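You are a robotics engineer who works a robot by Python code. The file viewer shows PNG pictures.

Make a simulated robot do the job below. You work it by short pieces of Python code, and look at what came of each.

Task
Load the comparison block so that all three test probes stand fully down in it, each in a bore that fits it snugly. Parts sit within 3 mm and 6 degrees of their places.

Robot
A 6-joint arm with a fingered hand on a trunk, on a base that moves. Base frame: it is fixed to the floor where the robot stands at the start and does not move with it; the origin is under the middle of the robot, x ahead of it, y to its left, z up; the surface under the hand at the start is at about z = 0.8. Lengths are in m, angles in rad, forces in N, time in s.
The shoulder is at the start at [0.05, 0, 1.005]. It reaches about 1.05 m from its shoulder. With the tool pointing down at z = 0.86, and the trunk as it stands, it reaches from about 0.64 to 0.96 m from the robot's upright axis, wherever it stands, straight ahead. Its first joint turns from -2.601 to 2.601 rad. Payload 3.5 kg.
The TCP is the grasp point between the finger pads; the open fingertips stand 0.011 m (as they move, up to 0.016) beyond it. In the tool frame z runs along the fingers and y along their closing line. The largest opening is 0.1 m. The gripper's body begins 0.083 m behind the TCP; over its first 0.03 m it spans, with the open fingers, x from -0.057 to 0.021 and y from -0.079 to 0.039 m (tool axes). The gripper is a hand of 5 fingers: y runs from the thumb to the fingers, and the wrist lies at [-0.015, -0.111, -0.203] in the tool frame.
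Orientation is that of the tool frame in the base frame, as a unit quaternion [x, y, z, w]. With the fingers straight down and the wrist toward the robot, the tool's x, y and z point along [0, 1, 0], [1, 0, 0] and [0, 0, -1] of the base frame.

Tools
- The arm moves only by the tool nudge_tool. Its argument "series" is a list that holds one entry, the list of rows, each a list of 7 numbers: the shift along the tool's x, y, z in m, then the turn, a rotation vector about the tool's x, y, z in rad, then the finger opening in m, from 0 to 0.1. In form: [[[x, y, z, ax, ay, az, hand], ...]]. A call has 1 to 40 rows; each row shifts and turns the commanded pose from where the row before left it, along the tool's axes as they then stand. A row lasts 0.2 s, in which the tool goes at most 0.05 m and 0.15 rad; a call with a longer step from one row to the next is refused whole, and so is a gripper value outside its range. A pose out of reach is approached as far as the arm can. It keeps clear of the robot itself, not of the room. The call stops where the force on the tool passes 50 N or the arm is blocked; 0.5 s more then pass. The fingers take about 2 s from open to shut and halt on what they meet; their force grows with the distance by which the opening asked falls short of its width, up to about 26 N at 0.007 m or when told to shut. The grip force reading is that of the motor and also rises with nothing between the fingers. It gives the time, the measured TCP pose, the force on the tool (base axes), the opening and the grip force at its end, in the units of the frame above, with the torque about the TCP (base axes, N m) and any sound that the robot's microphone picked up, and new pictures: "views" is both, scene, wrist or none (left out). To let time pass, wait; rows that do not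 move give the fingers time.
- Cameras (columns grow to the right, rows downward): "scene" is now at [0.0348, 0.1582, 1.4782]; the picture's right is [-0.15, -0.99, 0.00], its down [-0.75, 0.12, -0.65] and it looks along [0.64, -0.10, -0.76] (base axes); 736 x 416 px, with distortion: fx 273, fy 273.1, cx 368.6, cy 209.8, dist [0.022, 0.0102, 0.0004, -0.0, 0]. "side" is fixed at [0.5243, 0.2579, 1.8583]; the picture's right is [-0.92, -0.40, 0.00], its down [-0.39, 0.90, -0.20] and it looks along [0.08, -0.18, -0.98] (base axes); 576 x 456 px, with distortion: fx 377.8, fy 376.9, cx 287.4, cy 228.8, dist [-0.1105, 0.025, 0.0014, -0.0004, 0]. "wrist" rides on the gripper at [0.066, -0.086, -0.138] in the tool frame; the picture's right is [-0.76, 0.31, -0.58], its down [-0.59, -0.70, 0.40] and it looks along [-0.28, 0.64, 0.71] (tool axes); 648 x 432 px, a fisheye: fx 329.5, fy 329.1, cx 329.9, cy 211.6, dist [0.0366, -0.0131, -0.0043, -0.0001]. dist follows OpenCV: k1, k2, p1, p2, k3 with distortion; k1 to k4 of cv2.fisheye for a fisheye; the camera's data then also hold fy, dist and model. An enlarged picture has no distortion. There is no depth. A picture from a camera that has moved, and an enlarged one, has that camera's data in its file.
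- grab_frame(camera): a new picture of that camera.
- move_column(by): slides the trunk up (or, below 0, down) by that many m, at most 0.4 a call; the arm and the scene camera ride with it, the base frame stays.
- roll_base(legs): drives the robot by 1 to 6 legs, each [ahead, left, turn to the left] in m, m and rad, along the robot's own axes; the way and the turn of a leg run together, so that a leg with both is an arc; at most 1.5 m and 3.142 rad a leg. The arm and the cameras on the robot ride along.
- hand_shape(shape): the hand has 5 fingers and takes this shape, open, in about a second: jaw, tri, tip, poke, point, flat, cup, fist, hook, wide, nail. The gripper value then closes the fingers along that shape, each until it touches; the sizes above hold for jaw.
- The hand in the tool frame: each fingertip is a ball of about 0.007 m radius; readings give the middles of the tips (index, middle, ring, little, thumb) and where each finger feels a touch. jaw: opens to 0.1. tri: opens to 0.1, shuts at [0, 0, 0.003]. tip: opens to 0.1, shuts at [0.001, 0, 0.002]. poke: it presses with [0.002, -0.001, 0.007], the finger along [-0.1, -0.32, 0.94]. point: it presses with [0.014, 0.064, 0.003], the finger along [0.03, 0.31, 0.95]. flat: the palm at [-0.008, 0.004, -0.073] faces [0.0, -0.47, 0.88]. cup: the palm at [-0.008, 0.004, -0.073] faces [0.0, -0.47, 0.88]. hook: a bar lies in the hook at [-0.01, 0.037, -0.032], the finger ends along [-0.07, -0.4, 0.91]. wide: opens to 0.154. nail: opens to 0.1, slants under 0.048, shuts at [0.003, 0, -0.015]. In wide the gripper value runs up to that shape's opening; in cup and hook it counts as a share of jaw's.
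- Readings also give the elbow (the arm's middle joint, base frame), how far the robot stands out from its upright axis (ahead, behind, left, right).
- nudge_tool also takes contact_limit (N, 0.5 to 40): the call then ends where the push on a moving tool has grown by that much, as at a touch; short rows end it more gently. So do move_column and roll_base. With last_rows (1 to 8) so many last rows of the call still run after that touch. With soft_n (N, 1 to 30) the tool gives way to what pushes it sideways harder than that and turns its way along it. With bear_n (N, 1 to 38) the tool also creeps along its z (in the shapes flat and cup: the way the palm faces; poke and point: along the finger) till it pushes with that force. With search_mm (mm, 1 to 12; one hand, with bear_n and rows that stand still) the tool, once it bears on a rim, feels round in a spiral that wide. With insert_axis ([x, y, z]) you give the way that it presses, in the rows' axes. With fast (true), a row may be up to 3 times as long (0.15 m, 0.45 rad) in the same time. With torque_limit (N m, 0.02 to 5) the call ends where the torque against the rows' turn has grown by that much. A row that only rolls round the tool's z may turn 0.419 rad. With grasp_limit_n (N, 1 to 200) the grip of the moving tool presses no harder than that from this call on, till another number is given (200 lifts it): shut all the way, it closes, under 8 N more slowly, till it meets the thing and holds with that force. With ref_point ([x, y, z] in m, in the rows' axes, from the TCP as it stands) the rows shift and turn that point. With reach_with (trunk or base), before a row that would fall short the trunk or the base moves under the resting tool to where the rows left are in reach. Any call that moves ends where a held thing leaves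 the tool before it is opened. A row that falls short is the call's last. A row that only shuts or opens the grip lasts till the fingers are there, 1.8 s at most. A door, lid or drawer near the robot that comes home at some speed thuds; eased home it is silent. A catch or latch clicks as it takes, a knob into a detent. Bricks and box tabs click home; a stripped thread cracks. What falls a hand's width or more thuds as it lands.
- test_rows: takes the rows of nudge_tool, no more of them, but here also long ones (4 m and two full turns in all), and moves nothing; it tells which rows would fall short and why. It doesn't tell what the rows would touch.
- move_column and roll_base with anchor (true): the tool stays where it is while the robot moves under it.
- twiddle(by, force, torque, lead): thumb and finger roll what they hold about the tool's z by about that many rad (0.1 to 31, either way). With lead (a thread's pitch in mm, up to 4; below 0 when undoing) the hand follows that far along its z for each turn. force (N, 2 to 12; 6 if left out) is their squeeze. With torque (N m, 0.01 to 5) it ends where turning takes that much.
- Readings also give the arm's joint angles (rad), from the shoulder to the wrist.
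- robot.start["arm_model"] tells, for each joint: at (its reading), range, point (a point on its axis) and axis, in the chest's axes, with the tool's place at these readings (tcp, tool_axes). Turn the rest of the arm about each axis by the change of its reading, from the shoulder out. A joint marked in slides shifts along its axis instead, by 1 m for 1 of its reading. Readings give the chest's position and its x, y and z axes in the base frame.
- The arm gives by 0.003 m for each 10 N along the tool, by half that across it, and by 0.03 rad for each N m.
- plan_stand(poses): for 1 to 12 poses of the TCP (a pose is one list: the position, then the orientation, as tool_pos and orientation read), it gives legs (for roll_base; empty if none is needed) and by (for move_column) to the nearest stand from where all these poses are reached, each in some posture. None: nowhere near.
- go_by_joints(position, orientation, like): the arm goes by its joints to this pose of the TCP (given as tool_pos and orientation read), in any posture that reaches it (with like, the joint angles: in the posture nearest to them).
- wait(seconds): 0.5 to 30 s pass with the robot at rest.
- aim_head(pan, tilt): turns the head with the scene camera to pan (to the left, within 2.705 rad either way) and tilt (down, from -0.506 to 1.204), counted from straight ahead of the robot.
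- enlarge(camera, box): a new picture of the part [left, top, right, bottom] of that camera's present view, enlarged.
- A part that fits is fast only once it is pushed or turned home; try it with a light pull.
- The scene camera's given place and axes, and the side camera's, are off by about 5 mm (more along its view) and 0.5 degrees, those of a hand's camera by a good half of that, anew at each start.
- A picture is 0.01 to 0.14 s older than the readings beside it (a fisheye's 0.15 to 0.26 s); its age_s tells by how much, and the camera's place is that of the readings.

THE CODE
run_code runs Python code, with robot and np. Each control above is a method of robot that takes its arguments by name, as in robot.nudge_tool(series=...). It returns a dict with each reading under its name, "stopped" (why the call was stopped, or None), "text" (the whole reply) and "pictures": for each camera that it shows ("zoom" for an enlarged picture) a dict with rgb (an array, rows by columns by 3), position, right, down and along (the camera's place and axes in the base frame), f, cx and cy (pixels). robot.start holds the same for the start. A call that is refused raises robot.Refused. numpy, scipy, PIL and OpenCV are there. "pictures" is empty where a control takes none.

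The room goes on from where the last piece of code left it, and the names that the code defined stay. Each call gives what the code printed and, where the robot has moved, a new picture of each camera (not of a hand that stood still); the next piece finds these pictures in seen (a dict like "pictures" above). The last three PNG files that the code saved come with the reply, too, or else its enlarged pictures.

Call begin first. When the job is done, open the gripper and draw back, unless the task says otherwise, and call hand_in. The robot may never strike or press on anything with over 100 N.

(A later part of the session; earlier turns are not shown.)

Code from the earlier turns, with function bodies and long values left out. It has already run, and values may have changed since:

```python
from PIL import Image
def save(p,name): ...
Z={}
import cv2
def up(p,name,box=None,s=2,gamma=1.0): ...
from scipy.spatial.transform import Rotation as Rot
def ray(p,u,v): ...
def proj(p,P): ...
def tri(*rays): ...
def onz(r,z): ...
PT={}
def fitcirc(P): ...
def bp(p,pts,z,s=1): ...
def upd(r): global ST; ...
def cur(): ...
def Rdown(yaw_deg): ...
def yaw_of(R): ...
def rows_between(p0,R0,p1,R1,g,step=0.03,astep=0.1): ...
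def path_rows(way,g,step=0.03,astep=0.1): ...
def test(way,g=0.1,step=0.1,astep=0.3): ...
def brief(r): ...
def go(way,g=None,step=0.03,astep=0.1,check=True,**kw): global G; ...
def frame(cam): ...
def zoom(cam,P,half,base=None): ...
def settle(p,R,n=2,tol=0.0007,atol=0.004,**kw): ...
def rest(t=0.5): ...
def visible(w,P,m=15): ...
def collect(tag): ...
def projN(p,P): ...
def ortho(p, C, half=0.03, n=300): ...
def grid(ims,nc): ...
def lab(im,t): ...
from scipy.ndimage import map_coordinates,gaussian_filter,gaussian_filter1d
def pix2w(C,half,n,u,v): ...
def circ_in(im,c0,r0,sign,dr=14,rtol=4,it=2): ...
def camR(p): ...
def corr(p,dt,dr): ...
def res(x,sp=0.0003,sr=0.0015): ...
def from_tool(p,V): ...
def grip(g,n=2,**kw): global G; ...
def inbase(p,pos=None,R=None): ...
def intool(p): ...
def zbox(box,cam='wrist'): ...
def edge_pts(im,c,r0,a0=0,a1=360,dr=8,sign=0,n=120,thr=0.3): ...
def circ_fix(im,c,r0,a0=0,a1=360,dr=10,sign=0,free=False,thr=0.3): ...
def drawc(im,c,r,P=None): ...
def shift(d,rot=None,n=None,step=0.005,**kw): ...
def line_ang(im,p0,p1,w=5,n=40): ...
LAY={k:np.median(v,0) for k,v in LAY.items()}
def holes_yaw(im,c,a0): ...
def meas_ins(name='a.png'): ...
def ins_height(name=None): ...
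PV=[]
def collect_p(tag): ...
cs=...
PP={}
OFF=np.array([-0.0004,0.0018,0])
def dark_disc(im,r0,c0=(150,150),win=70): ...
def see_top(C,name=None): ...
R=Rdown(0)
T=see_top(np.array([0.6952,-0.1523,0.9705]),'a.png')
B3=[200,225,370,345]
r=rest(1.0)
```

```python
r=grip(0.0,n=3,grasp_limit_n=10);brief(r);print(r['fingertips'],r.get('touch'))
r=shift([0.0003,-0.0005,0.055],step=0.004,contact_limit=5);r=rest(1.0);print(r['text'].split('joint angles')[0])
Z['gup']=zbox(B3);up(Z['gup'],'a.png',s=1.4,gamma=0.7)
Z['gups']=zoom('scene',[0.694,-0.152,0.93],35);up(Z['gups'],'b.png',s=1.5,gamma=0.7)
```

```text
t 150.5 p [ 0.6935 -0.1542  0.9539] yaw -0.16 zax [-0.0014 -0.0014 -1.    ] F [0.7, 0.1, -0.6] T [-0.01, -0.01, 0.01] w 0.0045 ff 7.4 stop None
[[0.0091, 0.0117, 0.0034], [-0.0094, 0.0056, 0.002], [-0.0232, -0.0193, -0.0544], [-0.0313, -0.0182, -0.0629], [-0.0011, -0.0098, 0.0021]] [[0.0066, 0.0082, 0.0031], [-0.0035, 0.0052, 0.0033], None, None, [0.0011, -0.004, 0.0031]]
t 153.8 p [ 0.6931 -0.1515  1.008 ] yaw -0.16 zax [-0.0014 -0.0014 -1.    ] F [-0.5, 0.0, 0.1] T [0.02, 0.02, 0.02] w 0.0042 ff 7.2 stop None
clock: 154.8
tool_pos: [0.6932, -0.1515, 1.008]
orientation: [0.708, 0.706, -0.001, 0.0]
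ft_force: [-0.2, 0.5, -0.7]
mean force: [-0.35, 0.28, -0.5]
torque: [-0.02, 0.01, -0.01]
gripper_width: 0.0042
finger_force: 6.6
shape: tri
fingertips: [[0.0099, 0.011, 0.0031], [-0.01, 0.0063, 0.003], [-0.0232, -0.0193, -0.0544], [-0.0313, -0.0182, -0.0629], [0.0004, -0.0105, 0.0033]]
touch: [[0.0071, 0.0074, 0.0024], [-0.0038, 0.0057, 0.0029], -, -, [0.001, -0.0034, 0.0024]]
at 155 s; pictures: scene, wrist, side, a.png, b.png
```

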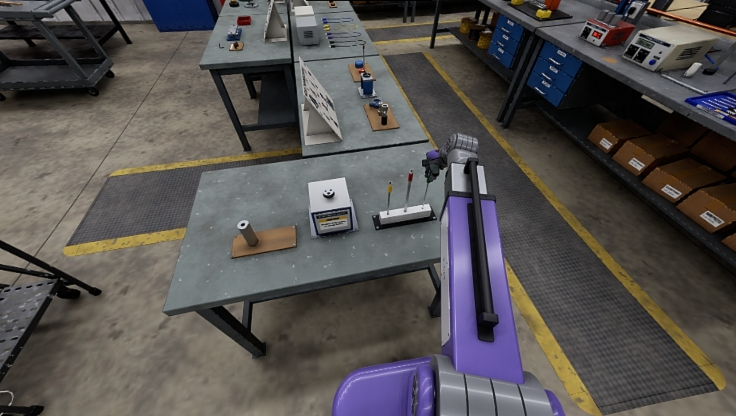

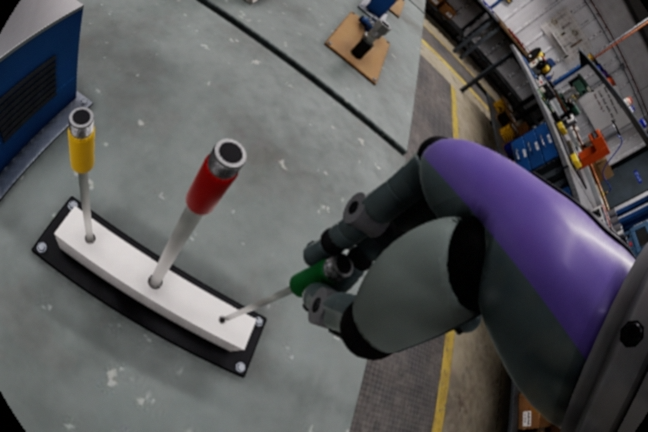

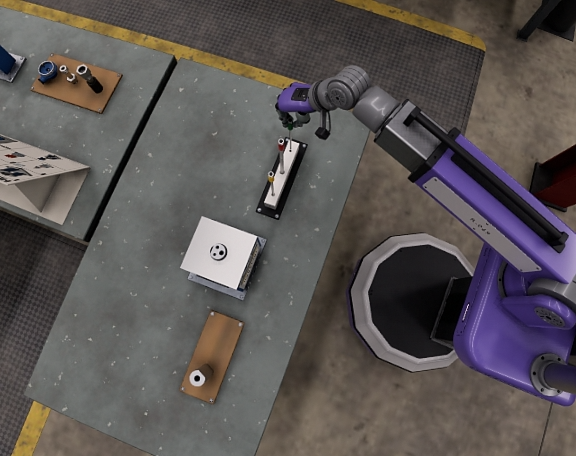

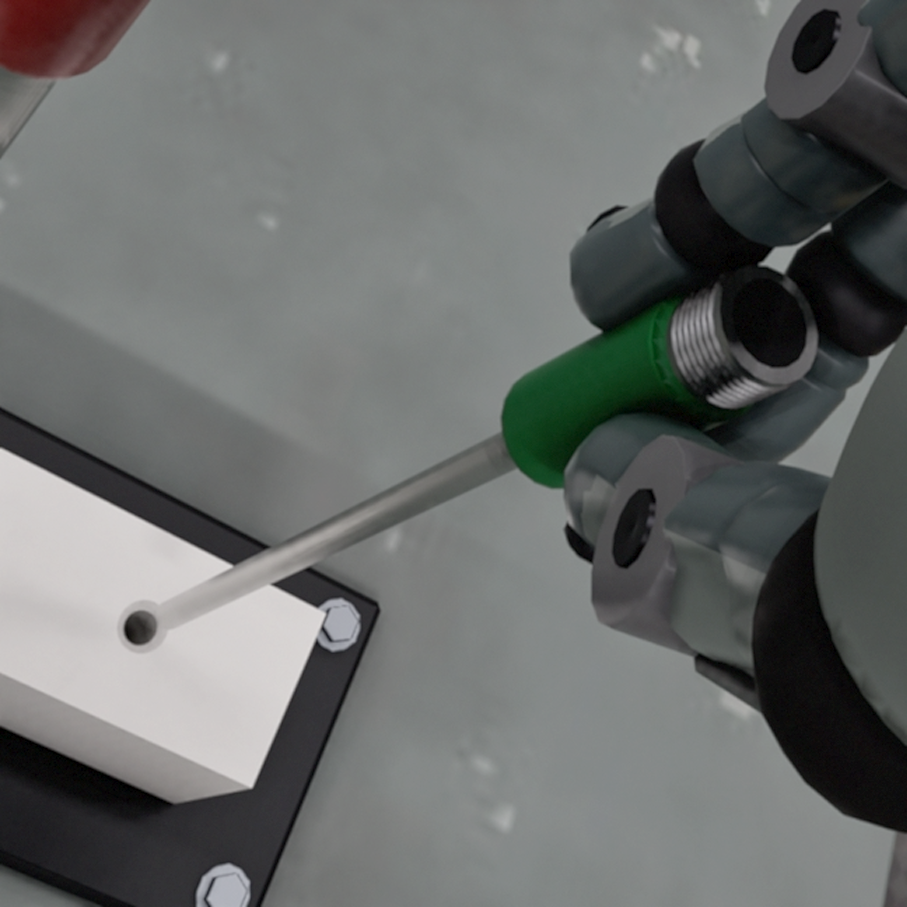

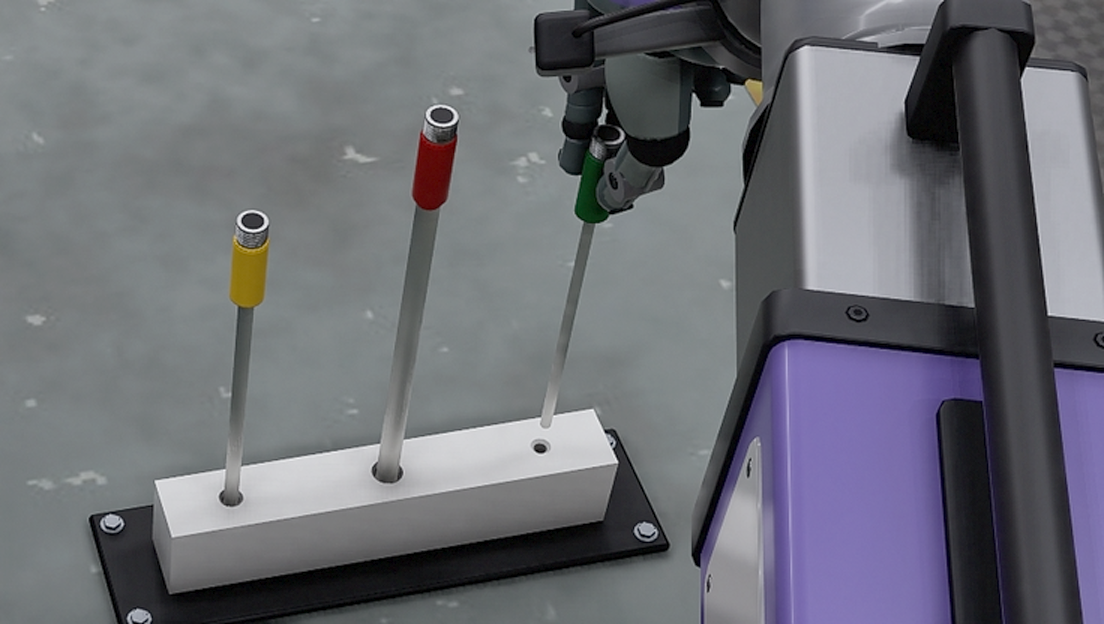

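```python
TOP=np.array([0.7322,0.2030,0.9555]);IY=3.9
def bore(k,C=None,yaw=None):
    C=TOP if C is None else C;yaw=IY if yaw is None else yaw
    return C+Rot.from_euler('z',yaw,degrees=True).apply([LAY[k][0]/1000,LAY[k][1]/1000,0])
print(bore('small'),bore('mid'),bore('big'))
p,R=cur()
go([([p[0],p[1],1.225],Rdown(0))],step=0.02)
R=Rdown(35);H=bore('small')
go([([0.72,0.10,1.225],Rdown(25)),([H[0],H[1],1.17],R)],step=0.02,astep=0.06)
go([([H[0],H[1],1.13],R)],step=0.01);r=rest(1.0);print(r['text'].split('joint angles')[0])
Z['g1']=zbox([185,230,370,350]);up(Z['g1'],'a.png',s=1.5,gamma=0.7)
Z['g1s']=zoom('scene',[H[0],H[1],1.04],35);up(Z['g1s'],'b.png',s=1.5,gamma=0.7)
```

```text
[0.7361 0.2127 0.9555] [0.7374 0.1939 0.9555] [0.7224 0.2023 0.9555]
t 157.4 p [ 0.6926 -0.1538  1.226 ] yaw -0.16 zax [-0.0014 -0.0014 -1.    ] F [0.1, 0.5, -0.4] T [-0.02, -0.02, 0.0] w 0.0042 ff 6.5 stop None
t 162.6 p [0.7337 0.2138 1.1712] yaw 35.23 zax [ 0.0001  0.0045 -1.    ] F [1.0, -0.4, -0.9] T [-0.01, 0.03, -0.02] w 0.0044 ff 6.8 stop None
t 164.0 p [0.7378 0.2117 1.13  ] yaw 35.23 zax [-0.0008  0.0072 -1.    ] F [0.2, -0.3, -0.6] T [0.01, 0.02, 0.0] w 0.0044 ff 7.0 stop None
clock: 165.0
tool_pos: [0.7378, 0.2117, 1.1303]
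orientation: [0.46, 0.888, 0.002, -0.001]
ft_force: [-0.6, -0.5, -1.0]
mean force: [0.05, 0.05, -0.33]
torque: [0.06, 0.01, -0.03]
gripper_width: 0.0045
finger_force: 7.4
shape: tri
fingertips: [[0.0099, 0.011, 0.0031], [-0.01, 0.0063, 0.003], [-0.0232, -0.0193, -0.0544], [-0.0313, -0.0182, -0.0629], [0.0004, -0.0098, 0.0021]]
touch: [[0.0071, 0.0082, 0.0033], [-0.0043, 0.0056, 0.003], -, -, [0.0004, -0.0041, 0.0029]]
at 165 s; pictures: scene, wrist, side, a.png, b.png
```

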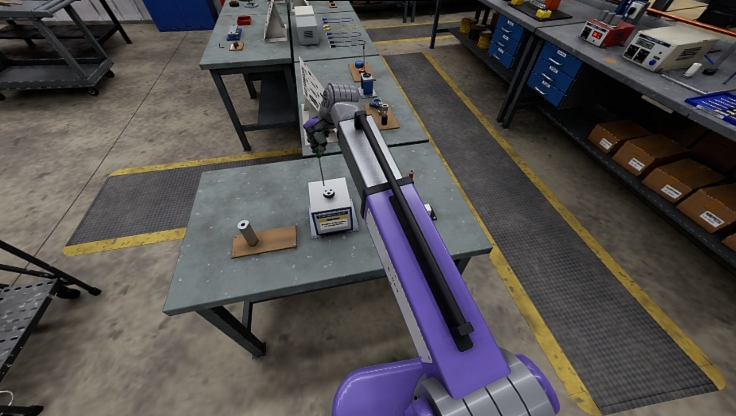

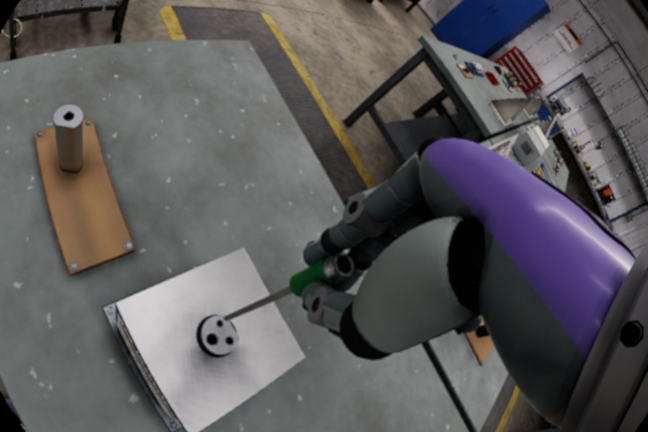

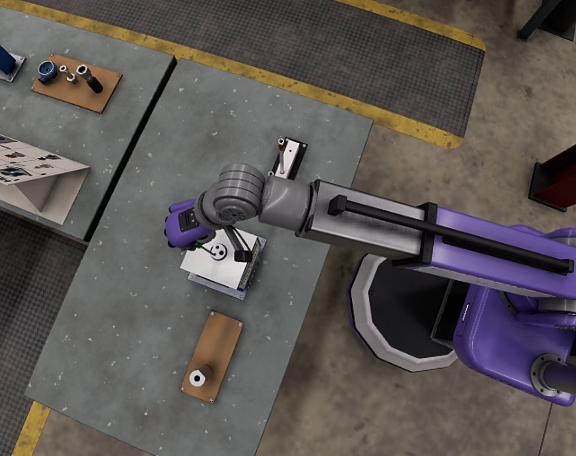

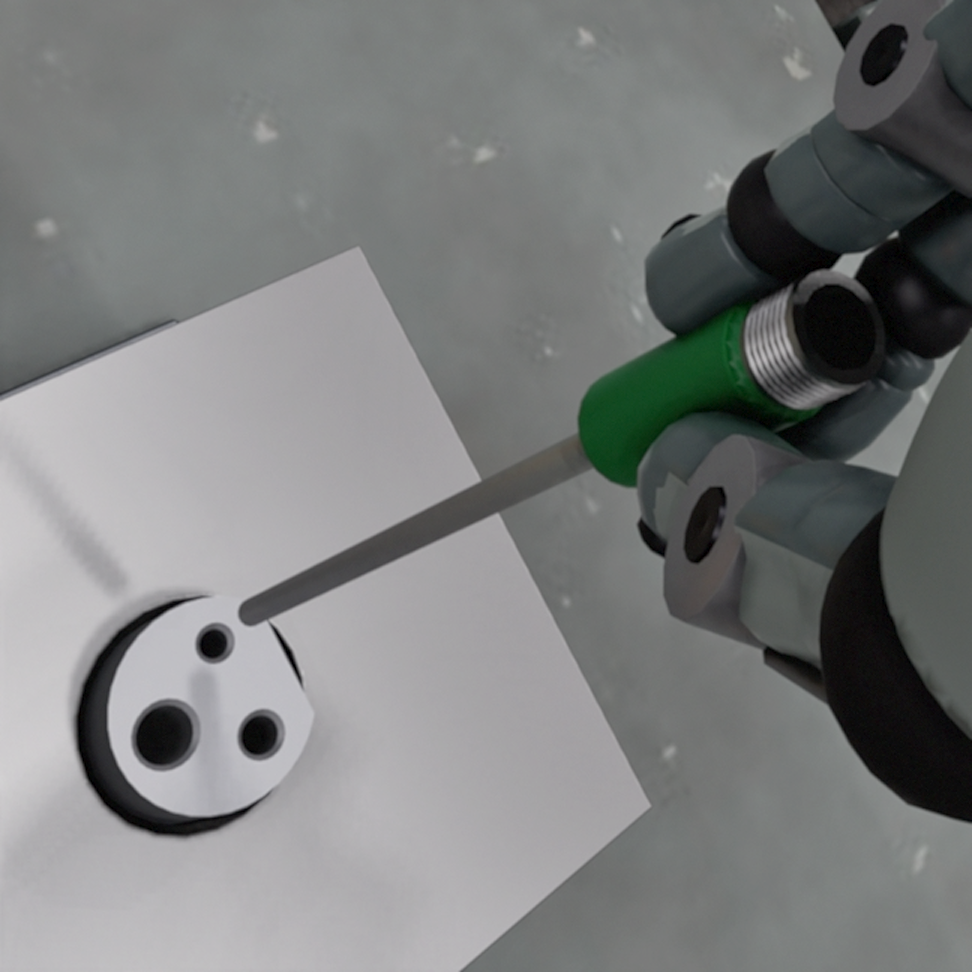

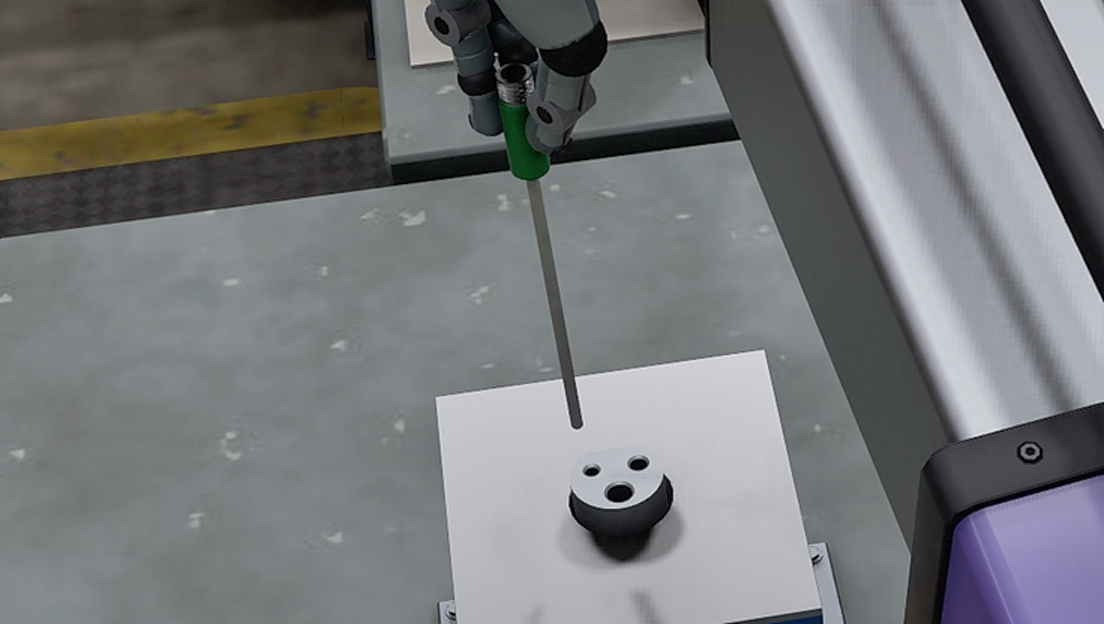

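```python
def stem_end(p,tip,axis,rad,span=(0.006,0.04),sw=0.004):
    g=[gaussian_filter(p['rgb'][...,k].astype(float),0.9) for k in range(3)];g=sum(g)/3
    a=proj(p,tip);b=proj(p,tip+axis*0.03);d=(b-a)/np.linalg.norm(b-a);nn=np.array([-d[1],d[0]])
    vd=tip-p['position'];vd/=np.linalg.norm(vd);side=np.cross(vd,axis);side/=np.linalg.norm(side)
    Cs=[];Ws=[]
    for t in np.linspace(*span,30):
        Q=tip+axis*t;q=proj(p,Q);hw=abs((proj(p,Q+side*rad)-q)@nn);s=np.arange(-hw*(1+sw/rad),hw*(1+sw/rad),0.2)
        S=np.mean([map_coordinates(g,[q[1]+nn[1]*s+d[1]*o,q[0]+nn[0]*s+d[0]*o],order=1,mode='nearest') for o in(-1,0,1)],0);D=np.abs(np.gradient(S))
        best=None
        for w in np.arange(int(2*hw*0.9/0.2),int(2*hw*1.1/0.2)+1):
            sc=np.sqrt(D[:-w]*D[w:]);j=sc.argmax()
            if best is None or sc[j]>best[0]: best=(sc[j],(s[j]+s[j+w])/2,w*0.2/(2*hw))
        Cs.append(q+nn*best[1]);Ws.append(best[2])
    Cs=np.array(Cs);vx,vy,x0,y0=cv2.fitLine(Cs.astype(np.float32),cv2.DIST_L1,0,0.01,0.01).ravel();d2=np.array([vx,vy])*np.sign(np.array([vx,vy])@d);o=np.array([x0,y0])
    a2=o+d2*((a-o)@d2)
    up_=np.cross(side,vd);up_*=np.sign(up_@axis)
    ext=np.linalg.norm(proj(p,tip-up_*rad*abs(vd@axis))-a);L=ext*sw/rad/abs(vd@axis)
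    s=np.arange(-ext-L,-ext+L,0.2);S=np.mean([map_coordinates(g,[a2[1]+d2[1]*s+nn[1]*k,a2[0]+d2[0]*s+nn[0]*k],order=1,mode='nearest') for k in(-1,0,1)],0)
    D=-np.gradient(S);j=np.where(D>0.6*D.max())[0][-1];j0=max(0,j-10);j=j0+D[j0:j+1].argmax()
    end=a2+d2*s[j];return end+d2*ext,end,Cs,np.median(Ws)*2*rad
def see_holes(p,C=None,use=('big','mid','small'),dr=12):
    C=TOP if C is None else C
    im=ortho(p,C);g=gaussian_filter(im.astype(float).mean(2),1);k=np.zeros((161,161));yy,xx=np.mgrid[-80:81,-80:81]
    for h in use:
        v=(bore(h)-TOP)*5000;rr=np.hypot(xx+v[1],yy+v[0]);r0=LAY[h][2]*5
        m1=((rr>r0+1)&(rr<r0+6)).astype(float);m0=(rr<r0-3).astype(float);k+=m1/m1.sum()-m0/m0.sum()
    sc=cv2.filter2D(g,-1,k)[100:200,100:200];v,u=np.unravel_index(sc.argmax(),sc.shape);c=np.array([u+100.,v+100.]);offs=[];o=im
    o=np.ascontiguousarray((255*(im/255.)**0.7).astype(np.uint8))
    for h in use:
        v=(bore(h)-TOP)*5000;e=np.array([-v[1],-v[0]]);hc,hr,P=circ_fix(im,c+e,LAY[h][2]*5,dr=3.5,sign=1,thr=0.2);offs.append(hc-e)
        cv2.circle(o,(int(hc[0]*16),int(hc[1]*16)),int(hr*16),(255,0,0),1,cv2.LINE_AA,4)
    return pix2w(C,0.03,300,*np.mean(offs,0)),np.std(offs,0)*0.2,o
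def moved(p,d):
    q=dict(p);q['position']=p['position']+d;return q
def mark(p,pts,half=60,s=3):
    c=np.round(pts[0]).astype(int);im=cv2.copyMakeBorder(p['rgb'],half,half,half,half,cv2.BORDER_CONSTANT)[c[1]:c[1]+2*half,c[0]:c[0]+2*half]
    im=cv2.resize((255*(im/255.)**0.7).astype(np.uint8),None,fx=s,fy=s,interpolation=cv2.INTER_CUBIC)
    for q in pts: cv2.circle(im,tuple(int(x) for x in np.round((np.array(q)-c+half+.5)*s-.5)),2,(255,0,0),-1)
    return cv2.resize(im,(300,300))
zw=inbase(Z['g1']);zs=Z['g1s']
cw,sd,o1=see_holes(zw);print('wrist centre',cw,sd);cs_,sd,o2=see_holes(zs);print('scene centre',cs_,sd)
zw=moved(zw,TOP-cw);zs=moved(zs,TOP-cs_)
f=lambda u,v:((u+.5)/1.5-.5,(v+.5)/1.5-.5)
tip,e=tri(ray(zw,*f(252,612)),ray(zs,*f(577,424)));top,e2=tri(ray(zw,*f(839,326)),ray(zs,*f(514,73)))
print('tip',tip,e,'top',top,e2,'len',np.linalg.norm(top-tip),'axis',(top-tip)/np.linalg.norm(top-tip))
ax=(top-tip)/np.linalg.norm(top-tip)
a1=stem_end(zw,tip,ax,0.00238);a2=stem_end(zs,tip,ax,0.00238);tip,e=tri(ray(zw,*a1[0]),ray(zs,*a2[0]));print('tip',tip,e,a1[3],a2[3],'tip-bore',tip-bore('small'))
p,R=cur();pc=p+TOP-cw;print('in tool: tip',R.inv().apply(tip-pc),'top',R.inv().apply(top-pc))
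up({'rgb':grid([o1,o2,mark(zw,[a1[0],a1[1],*a1[2]]),mark(zs,[a2[0],a2[1],*a2[2]],30,6)],4)},'a.png',s=1.3)
```

```text
wrist centre [0.7323 0.2028 0.9555] [0.0083 0.0275]
scene centre [0.7317 0.197  0.9555] [0.0618 0.0454]
tip [0.7347 0.215  0.9829] [9.956135724671683e-05, 9.956135724664438e-05] top [0.739  0.2158 1.1474] [0.0003121615138500143, 0.0003121615138500716] len 0.1645967875182397 axis [0.0258 0.0049 0.9997]
tip [0.7348 0.2151 0.9826] [0.000140272012994015, 0.00014027201299399557] 0.0046232261976119965 0.004640723621763381 tip-bore [-0.0013  0.0024  0.0271]
in tool: tip [ 0.0038 -0.0009  0.1478] top [ 0.0025  0.0034 -0.0171]
at 165 s; pictures: a.png
```

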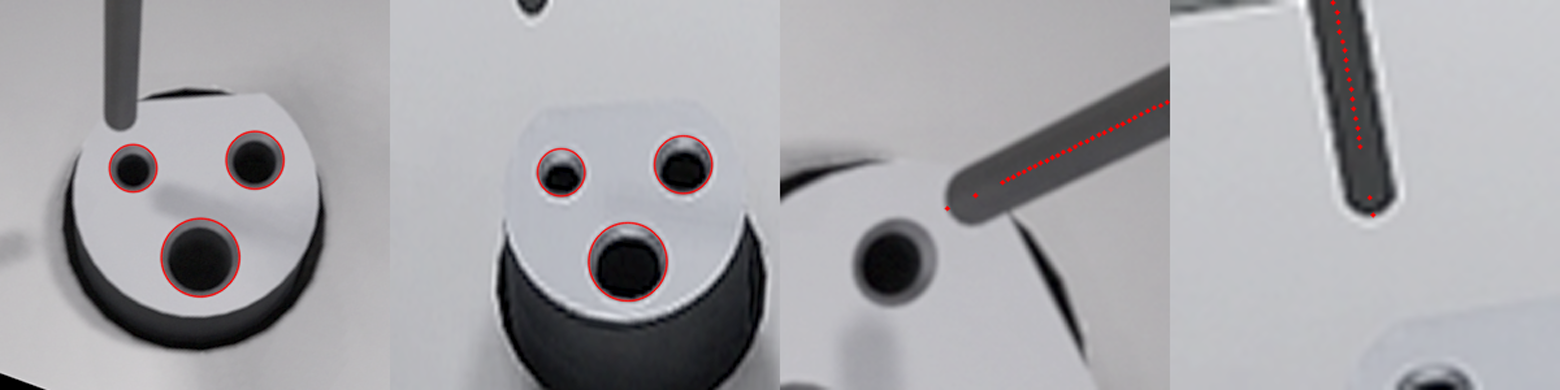

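```python
PR={'k':'small','rad':0.00235,'L':0.165,'tip':np.array([0.0038,-0.0009,0.1478]),'top':np.array([0.0025,0.0034,-0.0171]),'use':('big','mid')}
def meas_probe(name='a.png',sw=0.003):
    p,R=cur();tip=p+R.apply(PR['tip']);top=p+R.apply(PR['top']);ax=(top-tip)/np.linalg.norm(top-tip)
    w=frame('wrist');mid=(tip+TOP)/2+[0,0,0.005]
    zw=inbase(zoom('wrist',mid,30+(tip[2]-TOP[2])*200,w));zt=inbase(zoom('wrist',top,26,w));zs=zoom('scene',mid+[0,0,0.008],18+(tip[2]-TOP[2])*100)
    cw,sd1,o1=see_holes(zw,use=PR['use']);cs_,sd2,o2=see_holes(zs,TOP+[-0.0005,-0.006,0],use=PR['use'])
    dw=TOP-cw;zw=moved(zw,dw);zt=moved(zt,dw);zs=moved(zs,TOP-cs_);tip=tip+dw;top=top+dw;pc=p+dw
    for it in range(2):
        a1=stem_end(zw,tip,ax,PR['rad'],span=(0.012,0.045),sw=sw);a2=stem_end(zs,tip,ax,PR['rad'],span=(0.01,0.04),sw=sw);tip2,e=tri(ray(zw,*a1[0]),ray(zs,*a2[0]))
        if it==0: pred=tip.copy()
        tip=tip2
    top[2]=tip[2]+PR['L'];im=ortho(zt,top,0.015,300);er,c,rad=dark_disc(im,44,win=45);top2=pix2w(top,0.015,300,*c)
    M={'tip':tip,'top':top2 if er<2 else top,'pc':pc,'R':R,'p':p};M['ax']=(M['top']-tip)/np.linalg.norm(M['top']-tip);M['e']=tip-bore(PR['k'])
    print('tip-bore mm',np.round(M['e']*1000,2),'pred',np.round((pred-bore(PR['k']))*1000,2),'res',round(e[0]*1000,2),'axis',M['ax'],'disc',round(er,2),round(rad*.1,2),'sd',sd1.max().round(2),sd2.max().round(2),'dw',dw,'ds',TOP-cs_)
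    M['tipT']=R.inv().apply(tip-pc);M['topT']=R.inv().apply(M['top']-pc);print('   in tool',M['tipT'],M['topT'])
    if name: up({'rgb':grid([o1,o2,mark(zw,[a1[0],a1[1],*a1[2]],80),mark(zs,[a2[0],a2[1],*a2[2]],60,6),drawc(im,c,rad)],5)},name,s=1.2)
    return M
def accept(M): PR['tip']=M['tipT'];PR['top']=M['topT']
def align(M,h,tilt=True,**kw):
    ax=M['ax'];dR=Rot.from_rotvec(np.cross(ax,[0,0,1.])) if tilt else Rot.identity()
    p,R=cur();lever=M['tip']-M['pc'];tgt=bore(PR['k'])+[0,0,h]
    d=(tgt-dR.apply(lever))-M['pc']
    return go([(p+d,dR*R)],step=0.005,astep=0.01,check=False,**kw)
M=meas_probe(None);accept(M)
align(M,0.006,contact_limit=3);r=rest();M=meas_probe()
```

```text
tip-bore mm [-1.36  2.4  26.96] pred [-1.36  2.41 27.01] res 0.13 axis [0.0257 0.0042 0.9997] disc 50.45 12.28 sd 0.01 0.06 dw [-0.0001  0.0001  0.    ] ds [0.0009 0.006  0.    ]
   in tool [ 0.0038 -0.0009  0.1479] [ 0.0025  0.0034 -0.0171]
t 166.6 p [0.7356 0.2091 1.1084] yaw 35.24 zax [ 0.026   0.0068 -0.9996] F [0.6, -0.1, 0.0] T [-0.02, 0.01, -0.02] w 0.004 ff 6.6 stop None
tip-bore mm [-6.41 -0.29 14.17] pred [ 0.5  -0.85  5.04] res 0.32 axis [ 0.0416 -0.0016  0.9991] disc 54.94 10.69 sd 0.02 0.06 dw [ 0.0002 -0.001   0.    ] ds [0.0006 0.0061 0.    ]
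   in tool [ 0.0082 -0.006   0.1386] [ 0.0024  0.0036 -0.0262]
at 167 s; pictures: scene, wrist, side, a.png
```

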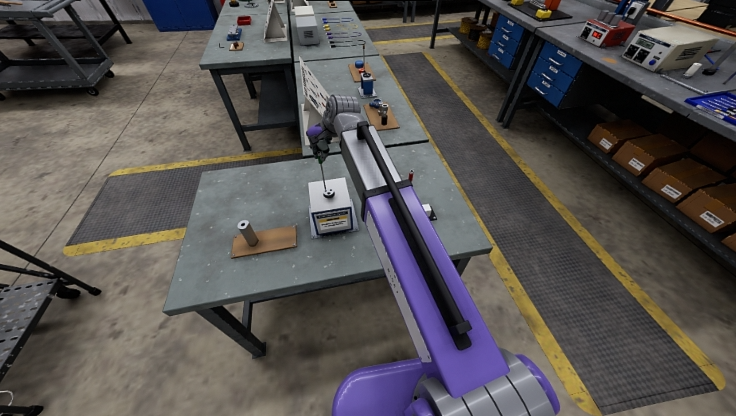

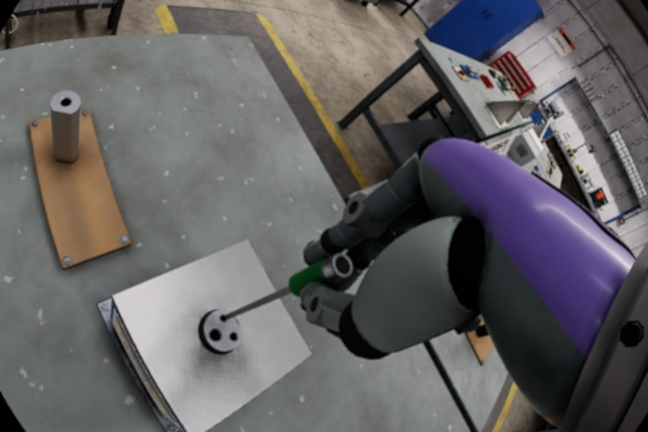

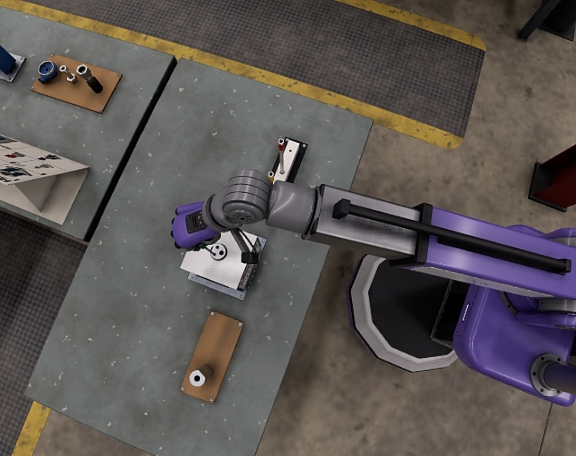

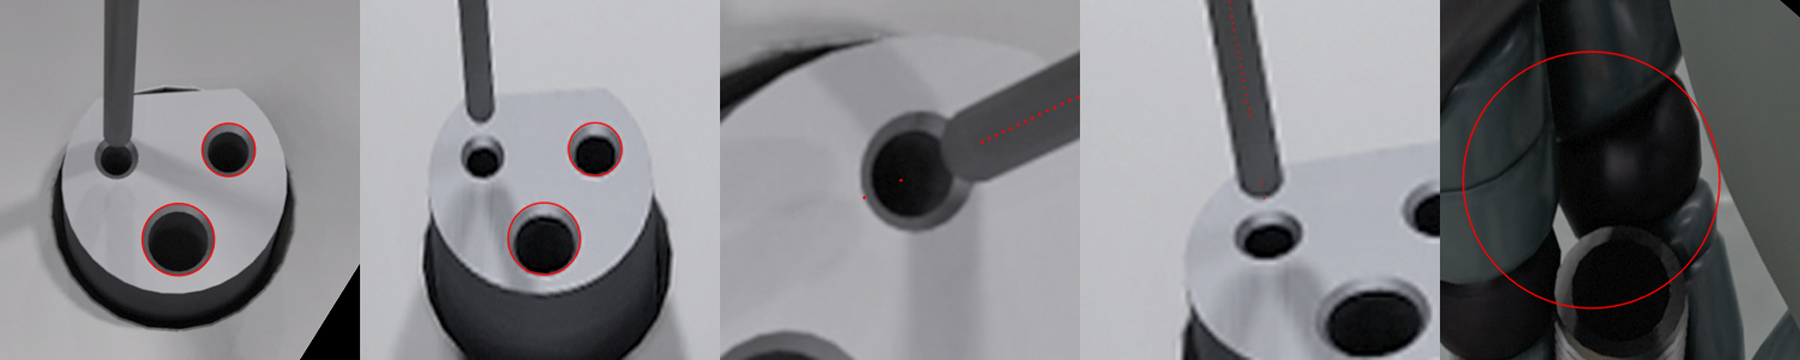

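```python
import inspect
def stem_end(p,tip,axis,rad,span=(0.006,0.04),sw=0.004):
    g=gaussian_filter(p['rgb'].astype(float).mean(2),0.9)
    a=proj(p,tip);b=proj(p,tip+axis*0.03);d=(b-a)/np.linalg.norm(b-a);nn=np.array([-d[1],d[0]])
    vd=tip-p['position'];vd/=np.linalg.norm(vd);side=np.cross(vd,axis);side/=np.linalg.norm(side)
    Cs=[];Ws=[]
    for t in np.linspace(*span,30):
        Q=tip+axis*t;q=proj(p,Q);hw=abs((proj(p,Q+side*rad)-q)@nn);s=np.arange(-hw*(1+sw/rad),hw*(1+sw/rad),0.2)
        S=np.mean([map_coordinates(g,[q[1]+nn[1]*s+d[1]*o,q[0]+nn[0]*s+d[0]*o],order=1,mode='nearest') for o in(-1,0,1)],0);D=np.abs(np.gradient(S))
        best=None
        for w in np.arange(int(2*hw*0.9/0.2),int(2*hw*1.1/0.2)+1):
            sc=np.sqrt(D[:-w]*D[w:]);j=sc.argmax()
            if best is None or sc[j]>best[0]: best=(sc[j],(s[j]+s[j+w])/2,w*0.2/(2*hw))
        Cs.append(q+nn*best[1]);Ws.append(best[2])
    Cs=np.array(Cs);vx,vy,x0,y0=cv2.fitLine(Cs.astype(np.float32),cv2.DIST_L1,0,0.01,0.01).ravel();d2=np.array([vx,vy])*np.sign(np.array([vx,vy])@d);o=np.array([x0,y0])
    a2=o+d2*((a-o)@d2)
    up_=np.cross(side,vd);up_*=np.sign(up_@axis)
    ext=np.linalg.norm(proj(p,tip-up_*rad*abs(vd@axis))-a);L=ext*sw/rad/abs(vd@axis)
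    s=np.arange(-ext-L,-ext+L,0.2);S=np.mean([map_coordinates(g,[a2[1]+d2[1]*s+nn[1]*k,a2[0]+d2[0]*s+nn[0]*k],order=1,mode='nearest') for k in(-1,0,1)],0)
    D=np.abs(np.gradient(S));j=np.where(D>min(0.4*D.max(),1.2) if 'cyl' in p else D>0.5*D.max())[0][-1];j0=max(0,j-12);j=j0+D[j0:j+1].argmax()
    end=a2+d2*s[j];return end+d2*ext,end,Cs,np.median(Ws)*2*rad
_inb=inbase
def inbase(p,pos=None,R=None):
    q=_inb(p,pos,R);q['cyl']=1;return q
M=meas_probe()
```

```text
tip-bore mm [ 1.73 -0.13  6.12] pred [ 0.5  -0.85  5.04] res 0.08 axis [-0.0077 -0.0025  1.    ] disc 55.57 13.15 sd 0.02 0.06 dw [ 0.0002 -0.001   0.    ] ds [0.0006 0.0061 0.    ]
   in tool [0.0037 0.0006 0.1468] [ 0.0025  0.0034 -0.0182]
at 167 s; pictures: a.png
```

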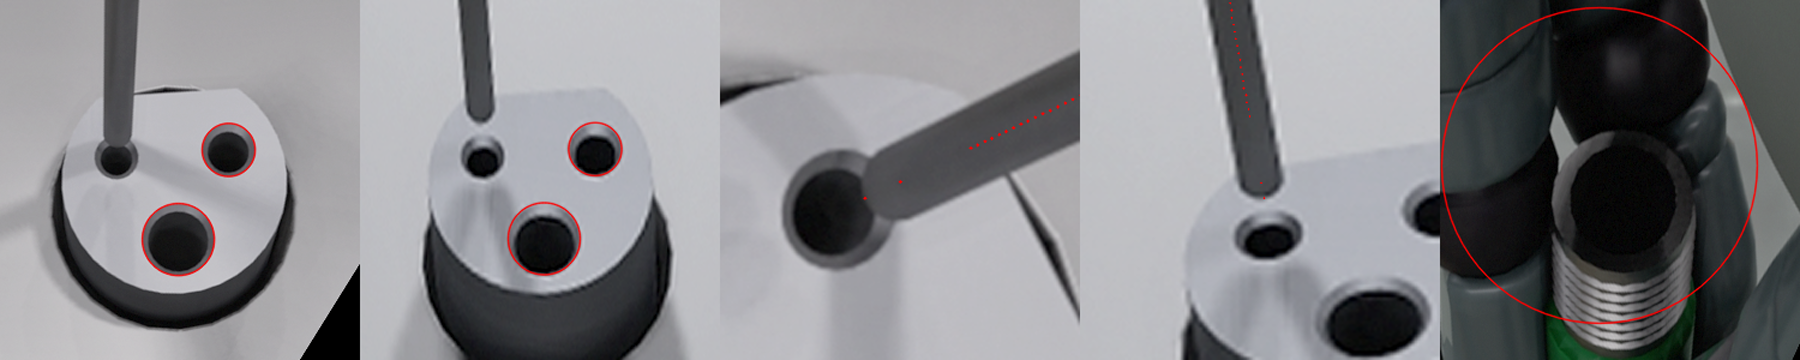

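```python
def dark_disc(im,r0,c0=(150,150),win=70):
    g=gaussian_filter(im.astype(float).max(2),2);best=(99,np.array(c0,float),r0)
    for th in list(np.arange(2,30,1))+list(range(30,90,3)):
        m=(g<th).astype(np.uint8);m=cv2.morphologyEx(m,cv2.MORPH_OPEN,cv2.getStructuringElement(cv2.MORPH_ELLIPSE,(int(r0*1.2)|1,)*2))
        for cn in cv2.findContours(m,cv2.RETR_EXTERNAL,cv2.CHAIN_APPROX_NONE)[0]:
            P=cn[:,0].astype(float)
            if len(P)<20: continue
            c,r=fitcirc(P);e=np.std(np.linalg.norm(P-c,axis=1))+0.3*abs(r-r0)
            if np.linalg.norm(c-c0)<win and e<best[0]: best=(e,c,r)
    return best
M=meas_probe(None);accept(M)
for i in range(3):
    align(M,0.0045,tilt=(i==0 and np.linalg.norm(M['ax'][:2])>0.012),contact_limit=2);r=rest();M=meas_probe()
    if np.linalg.norm(M['e'][:2])<0.0006 or np.linalg.norm(M['tipT']-PR['tip'])>0.003: break
    accept(M)
```

```text
tip-bore mm [ 1.78 -0.13  6.08] pred [ 0.5  -0.86  5.04] res 0.08 axis [-0.008  -0.0026  1.    ] disc 2.36 4.35 sd 0.02 0.06 dw [ 0.0002 -0.001   0.    ] ds [0.0006 0.0061 0.    ]
   in tool [0.0036 0.0006 0.1469] [ 0.0025  0.0034 -0.0181]
t 167.8 p [0.7334 0.2084 1.1092] yaw 35.34 zax [ 0.0269  0.0041 -0.9996] F [-0.3, -0.5, 0.3] T [0.0, -0.01, -0.01] w 0.004 ff 6.9 stop None
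tip-bore mm [-0.62 -0.61  5.85] pred [-0.34 -0.02  6.78] res 0.03 axis [-0.0081  0.0019  1.    ] disc 2.34 4.36 sd 0.02 0.06 dw [-0.0002  0.0003  0.    ] ds [0.0009 0.0061 0.    ]
   in tool [ 0.0033 -0.      0.1478] [ 0.0025  0.0034 -0.0172]
t 169.0 p [0.733  0.2098 1.1074] yaw 35.34 zax [ 0.0278  0.0059 -0.9996] F [0.1, -0.4, -0.6] T [0.02, -0.03, 0.01] w 0.004 ff 7.3 stop None
tip-bore mm [ 0.63 -0.38  2.93] pred [ 0.15 -0.4   4.15] res 0.06 axis [-0.0076 -0.0007  1.    ] disc 1.75 4.32 sd 0.01 0.06 dw [ 0.0011 -0.0011  0.    ] ds [0.0006 0.0061 0.    ]
   in tool [0.0031 0.0004 0.149 ] [ 0.0019  0.0036 -0.016 ]
t 170.3 p [0.7329 0.2096 1.108 ] yaw 35.24 zax [ 0.0278  0.0059 -0.9996] F [0.4, 1.0, -0.1] T [-0.01, 0.05, -0.01] w 0.004 ff 6.9 stop None
tip-bore mm [-0.4   0.25  5.59] pred [0.23 0.18 3.93] res 0.06 axis [-0.0039 -0.0012  1.    ] disc 2.21 4.28 sd 0.03 0.06 dw [ 0.0004 -0.0004  0.    ] ds [0.0009 0.0061 0.    ]
   in tool [ 0.0035 -0.0001  0.1473] [ 0.0018  0.0036 -0.0176]
at 171 s; pictures: scene, wrist, side, a.png
```

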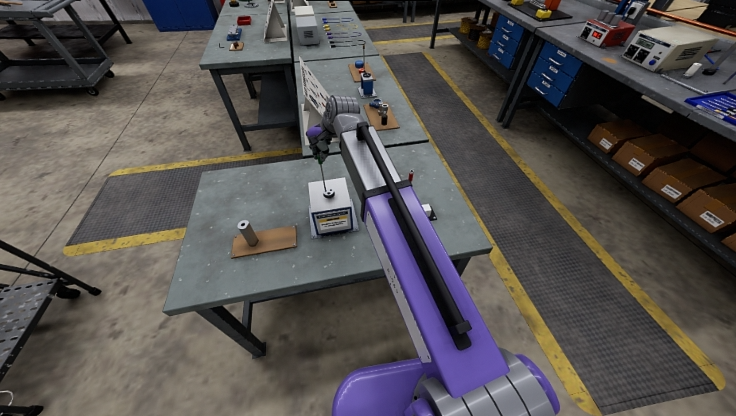

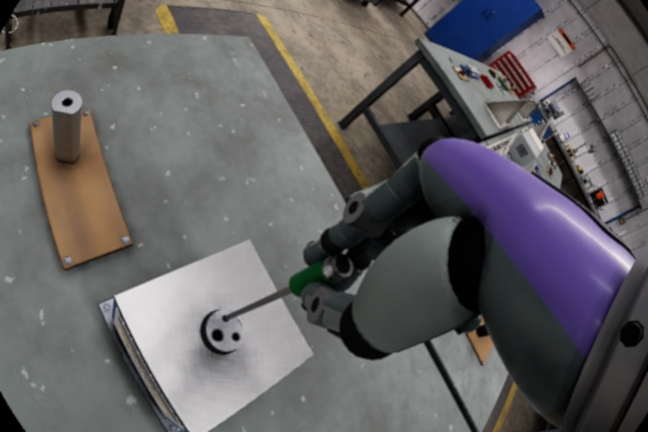

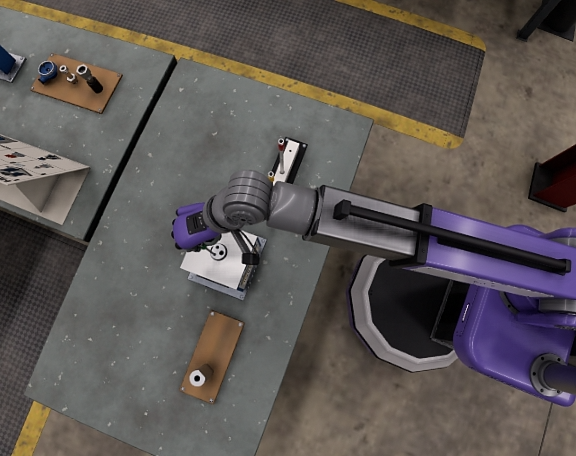

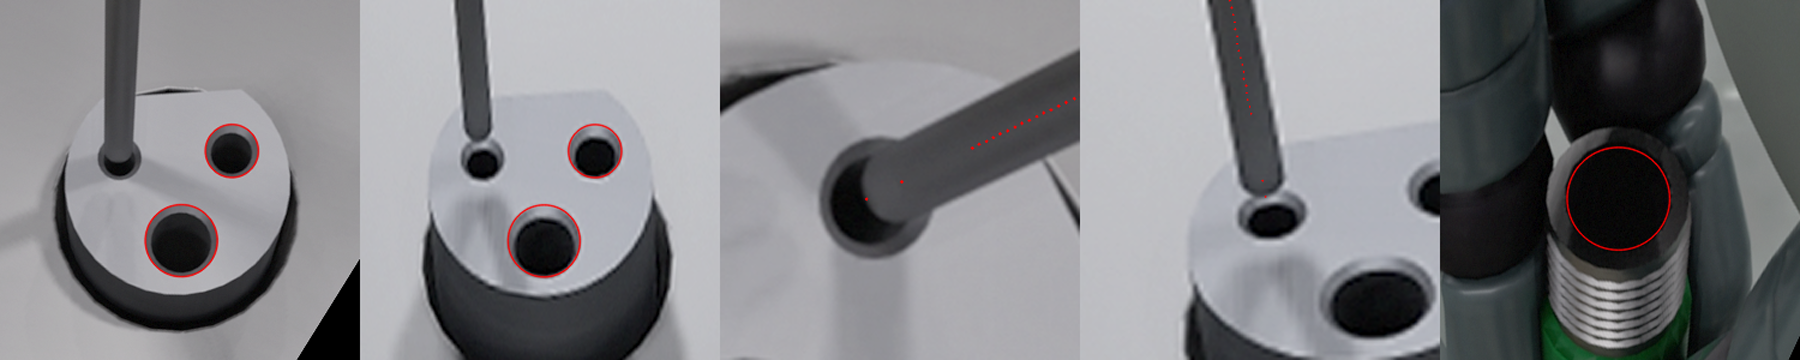

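```python
def look(C=None,hw=40,hs=24):
    C=TOP+[0,0,0.02] if C is None else C
    a=zoom('wrist',C,hw)['rgb'];b=zoom('scene',C,hs)['rgb'];b=cv2.resize(b,(int(b.shape[1]*648/b.shape[0]),648),interpolation=cv2.INTER_CUBIC)
    up({'rgb':np.hstack([a,b])},'a.png',s=1,gamma=0.7)
r=shift([0.0002,0,-0.016],step=0.0015,contact_limit=2);r=rest();print(r['text'].split('joint angles')[0]);look()
```

```text
t 173.4 p [0.733  0.2108 1.0914] yaw 35.08 zax [ 0.0278  0.0058 -0.9996] F [-0.5, -0.5, 0.3] T [0.02, -0.02, -0.03] w 0.004 ff 7.0 stop None
clock: 173.9
tool_pos: [0.733, 0.2108, 1.0914]
orientation: [0.459, 0.888, 0.008, 0.013]
ft_force: [-0.1, -0.7, -0.2]
mean force: [-0.07, -0.08, -0.55]
torque: [-0.03, -0.01, -0.01]
gripper_width: 0.004
finger_force: 7.0
shape: tri
fingertips: [[0.0099, 0.011, 0.0031], [-0.0078, 0.0069, 0.0028], [-0.0232, -0.0193, -0.0544], [-0.0313, -0.0182, -0.0629], [-0.0002, -0.0104, 0.0025]]
touch: [[0.0077, 0.0073, 0.0034], [-0.0029, 0.0058, 0.0025], -, -, [0.0008, -0.0041, 0.0021]]
at 174 s; pictures: scene, wrist, side, a.png
```

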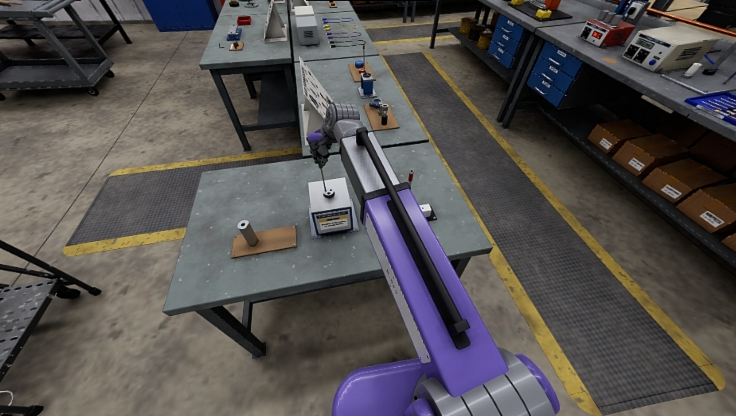

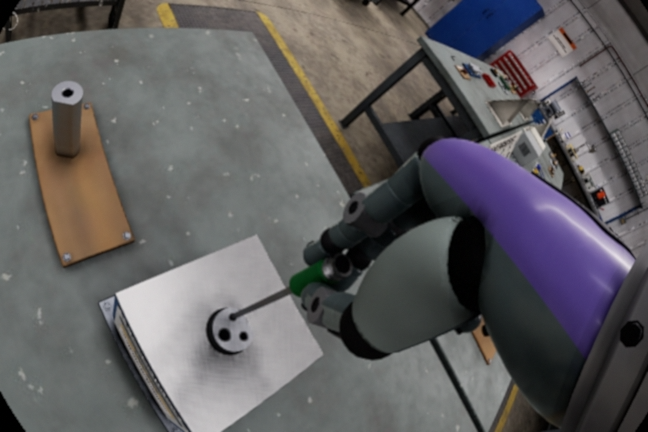

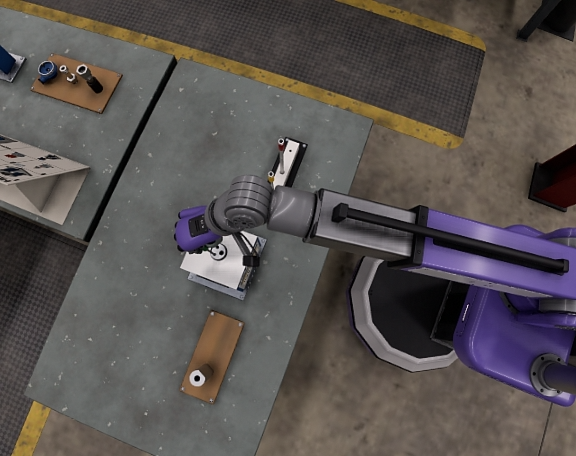

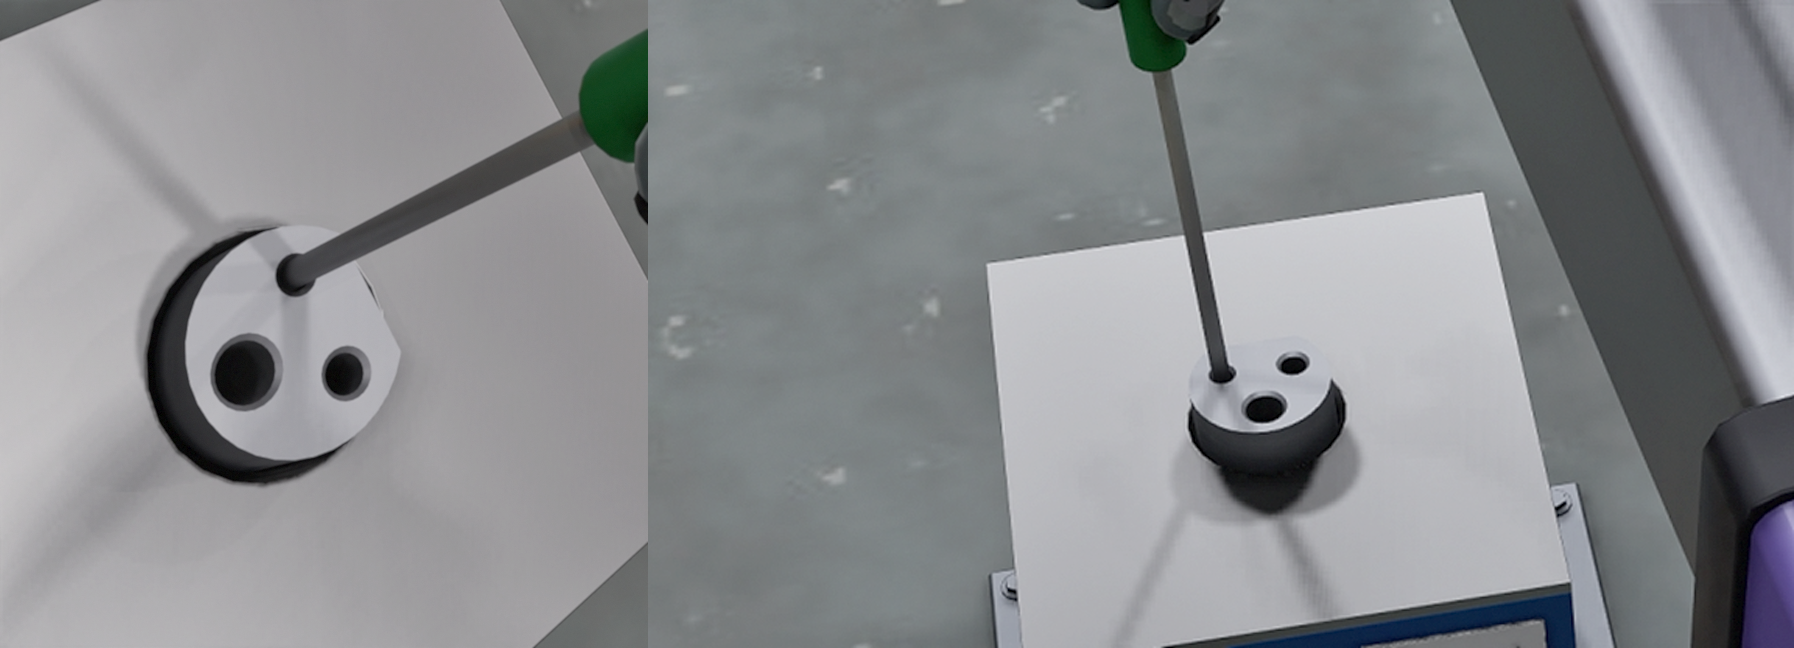

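```python
def descend(zend,hold,lim=3,dz=0.04,step=0.003):
    while True:
        p,R=cur();t=bore(PR['k'])-R.apply(hold);z1=max(zend,p[2]-dz)
        r=go([([t[0],t[1],z1],R)],step=step,check=False,contact_limit=lim)
        if r['stopped'] or z1<=zend: break
    r=rest();print(r['text'].split('joint angles')[0]);p,R=cur();print('tip depth',TOP[2]-(p+R.apply(PR['tip']))[2]);return r
PR['tip']=np.array([0.0035,0,0.1477])
r=descend(0.992,np.array([0.002,0.0033,0]));look(hw=55)
```

```text
t 177.1 p [0.7339 0.2084 1.0512] yaw 35.24 zax [ 0.0323  0.0058 -0.9995] F [0.3, 0.0, 0.9] T [0.0, -0.04, -0.03] w 0.004 ff 7.2 stop None
t 180.3 p [0.7359 0.2097 1.0123] yaw 35.24 zax [ 0.0278  0.0059 -0.9996] F [0.7, -0.1, 0.2] T [0.0, -0.03, -0.01] w 0.0041 ff 7.0 stop None
t 181.7 p [0.735  0.2087 1.0028] yaw 35.34 zax [ 0.0278  0.0059 -0.9996] F [-0.5, -0.9, 1.4] T [0.03, -0.03, -0.01] w 0.007 ff 8.4 stop stopped in row 5: the force on the tool changed by as much as was asked; the commanded pose now lies on the row's line, as far along as the tool got
clock: 182.2
tool_pos: [0.7348, 0.2089, 1.0029]
orientation: [0.459, 0.888, 0.009, 0.011]
ft_force: [-0.2, -0.9, 0.2]
mean force: [0.31, 0.53, 1.13]
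torque: [0.0, 0.0, 0.0]
gripper_width: 0.0066
finger_force: 9.1
shape: tri
fingertips: [[0.0091, 0.0125, 0.0031], [-0.0086, 0.007, 0.003], [-0.0226, -0.0196, -0.0561], [-0.0335, -0.0178, -0.0621], [0.0003, -0.0094, 0.0017]]
touch: [[0.0048, 0.008, 0.003], [-0.0038, 0.0064, 0.0029], -, -, [0.0008, -0.0037, 0.0023]]

tip depth 0.10027977661199883
at 182 s; pictures: scene, wrist, side, a.png
```

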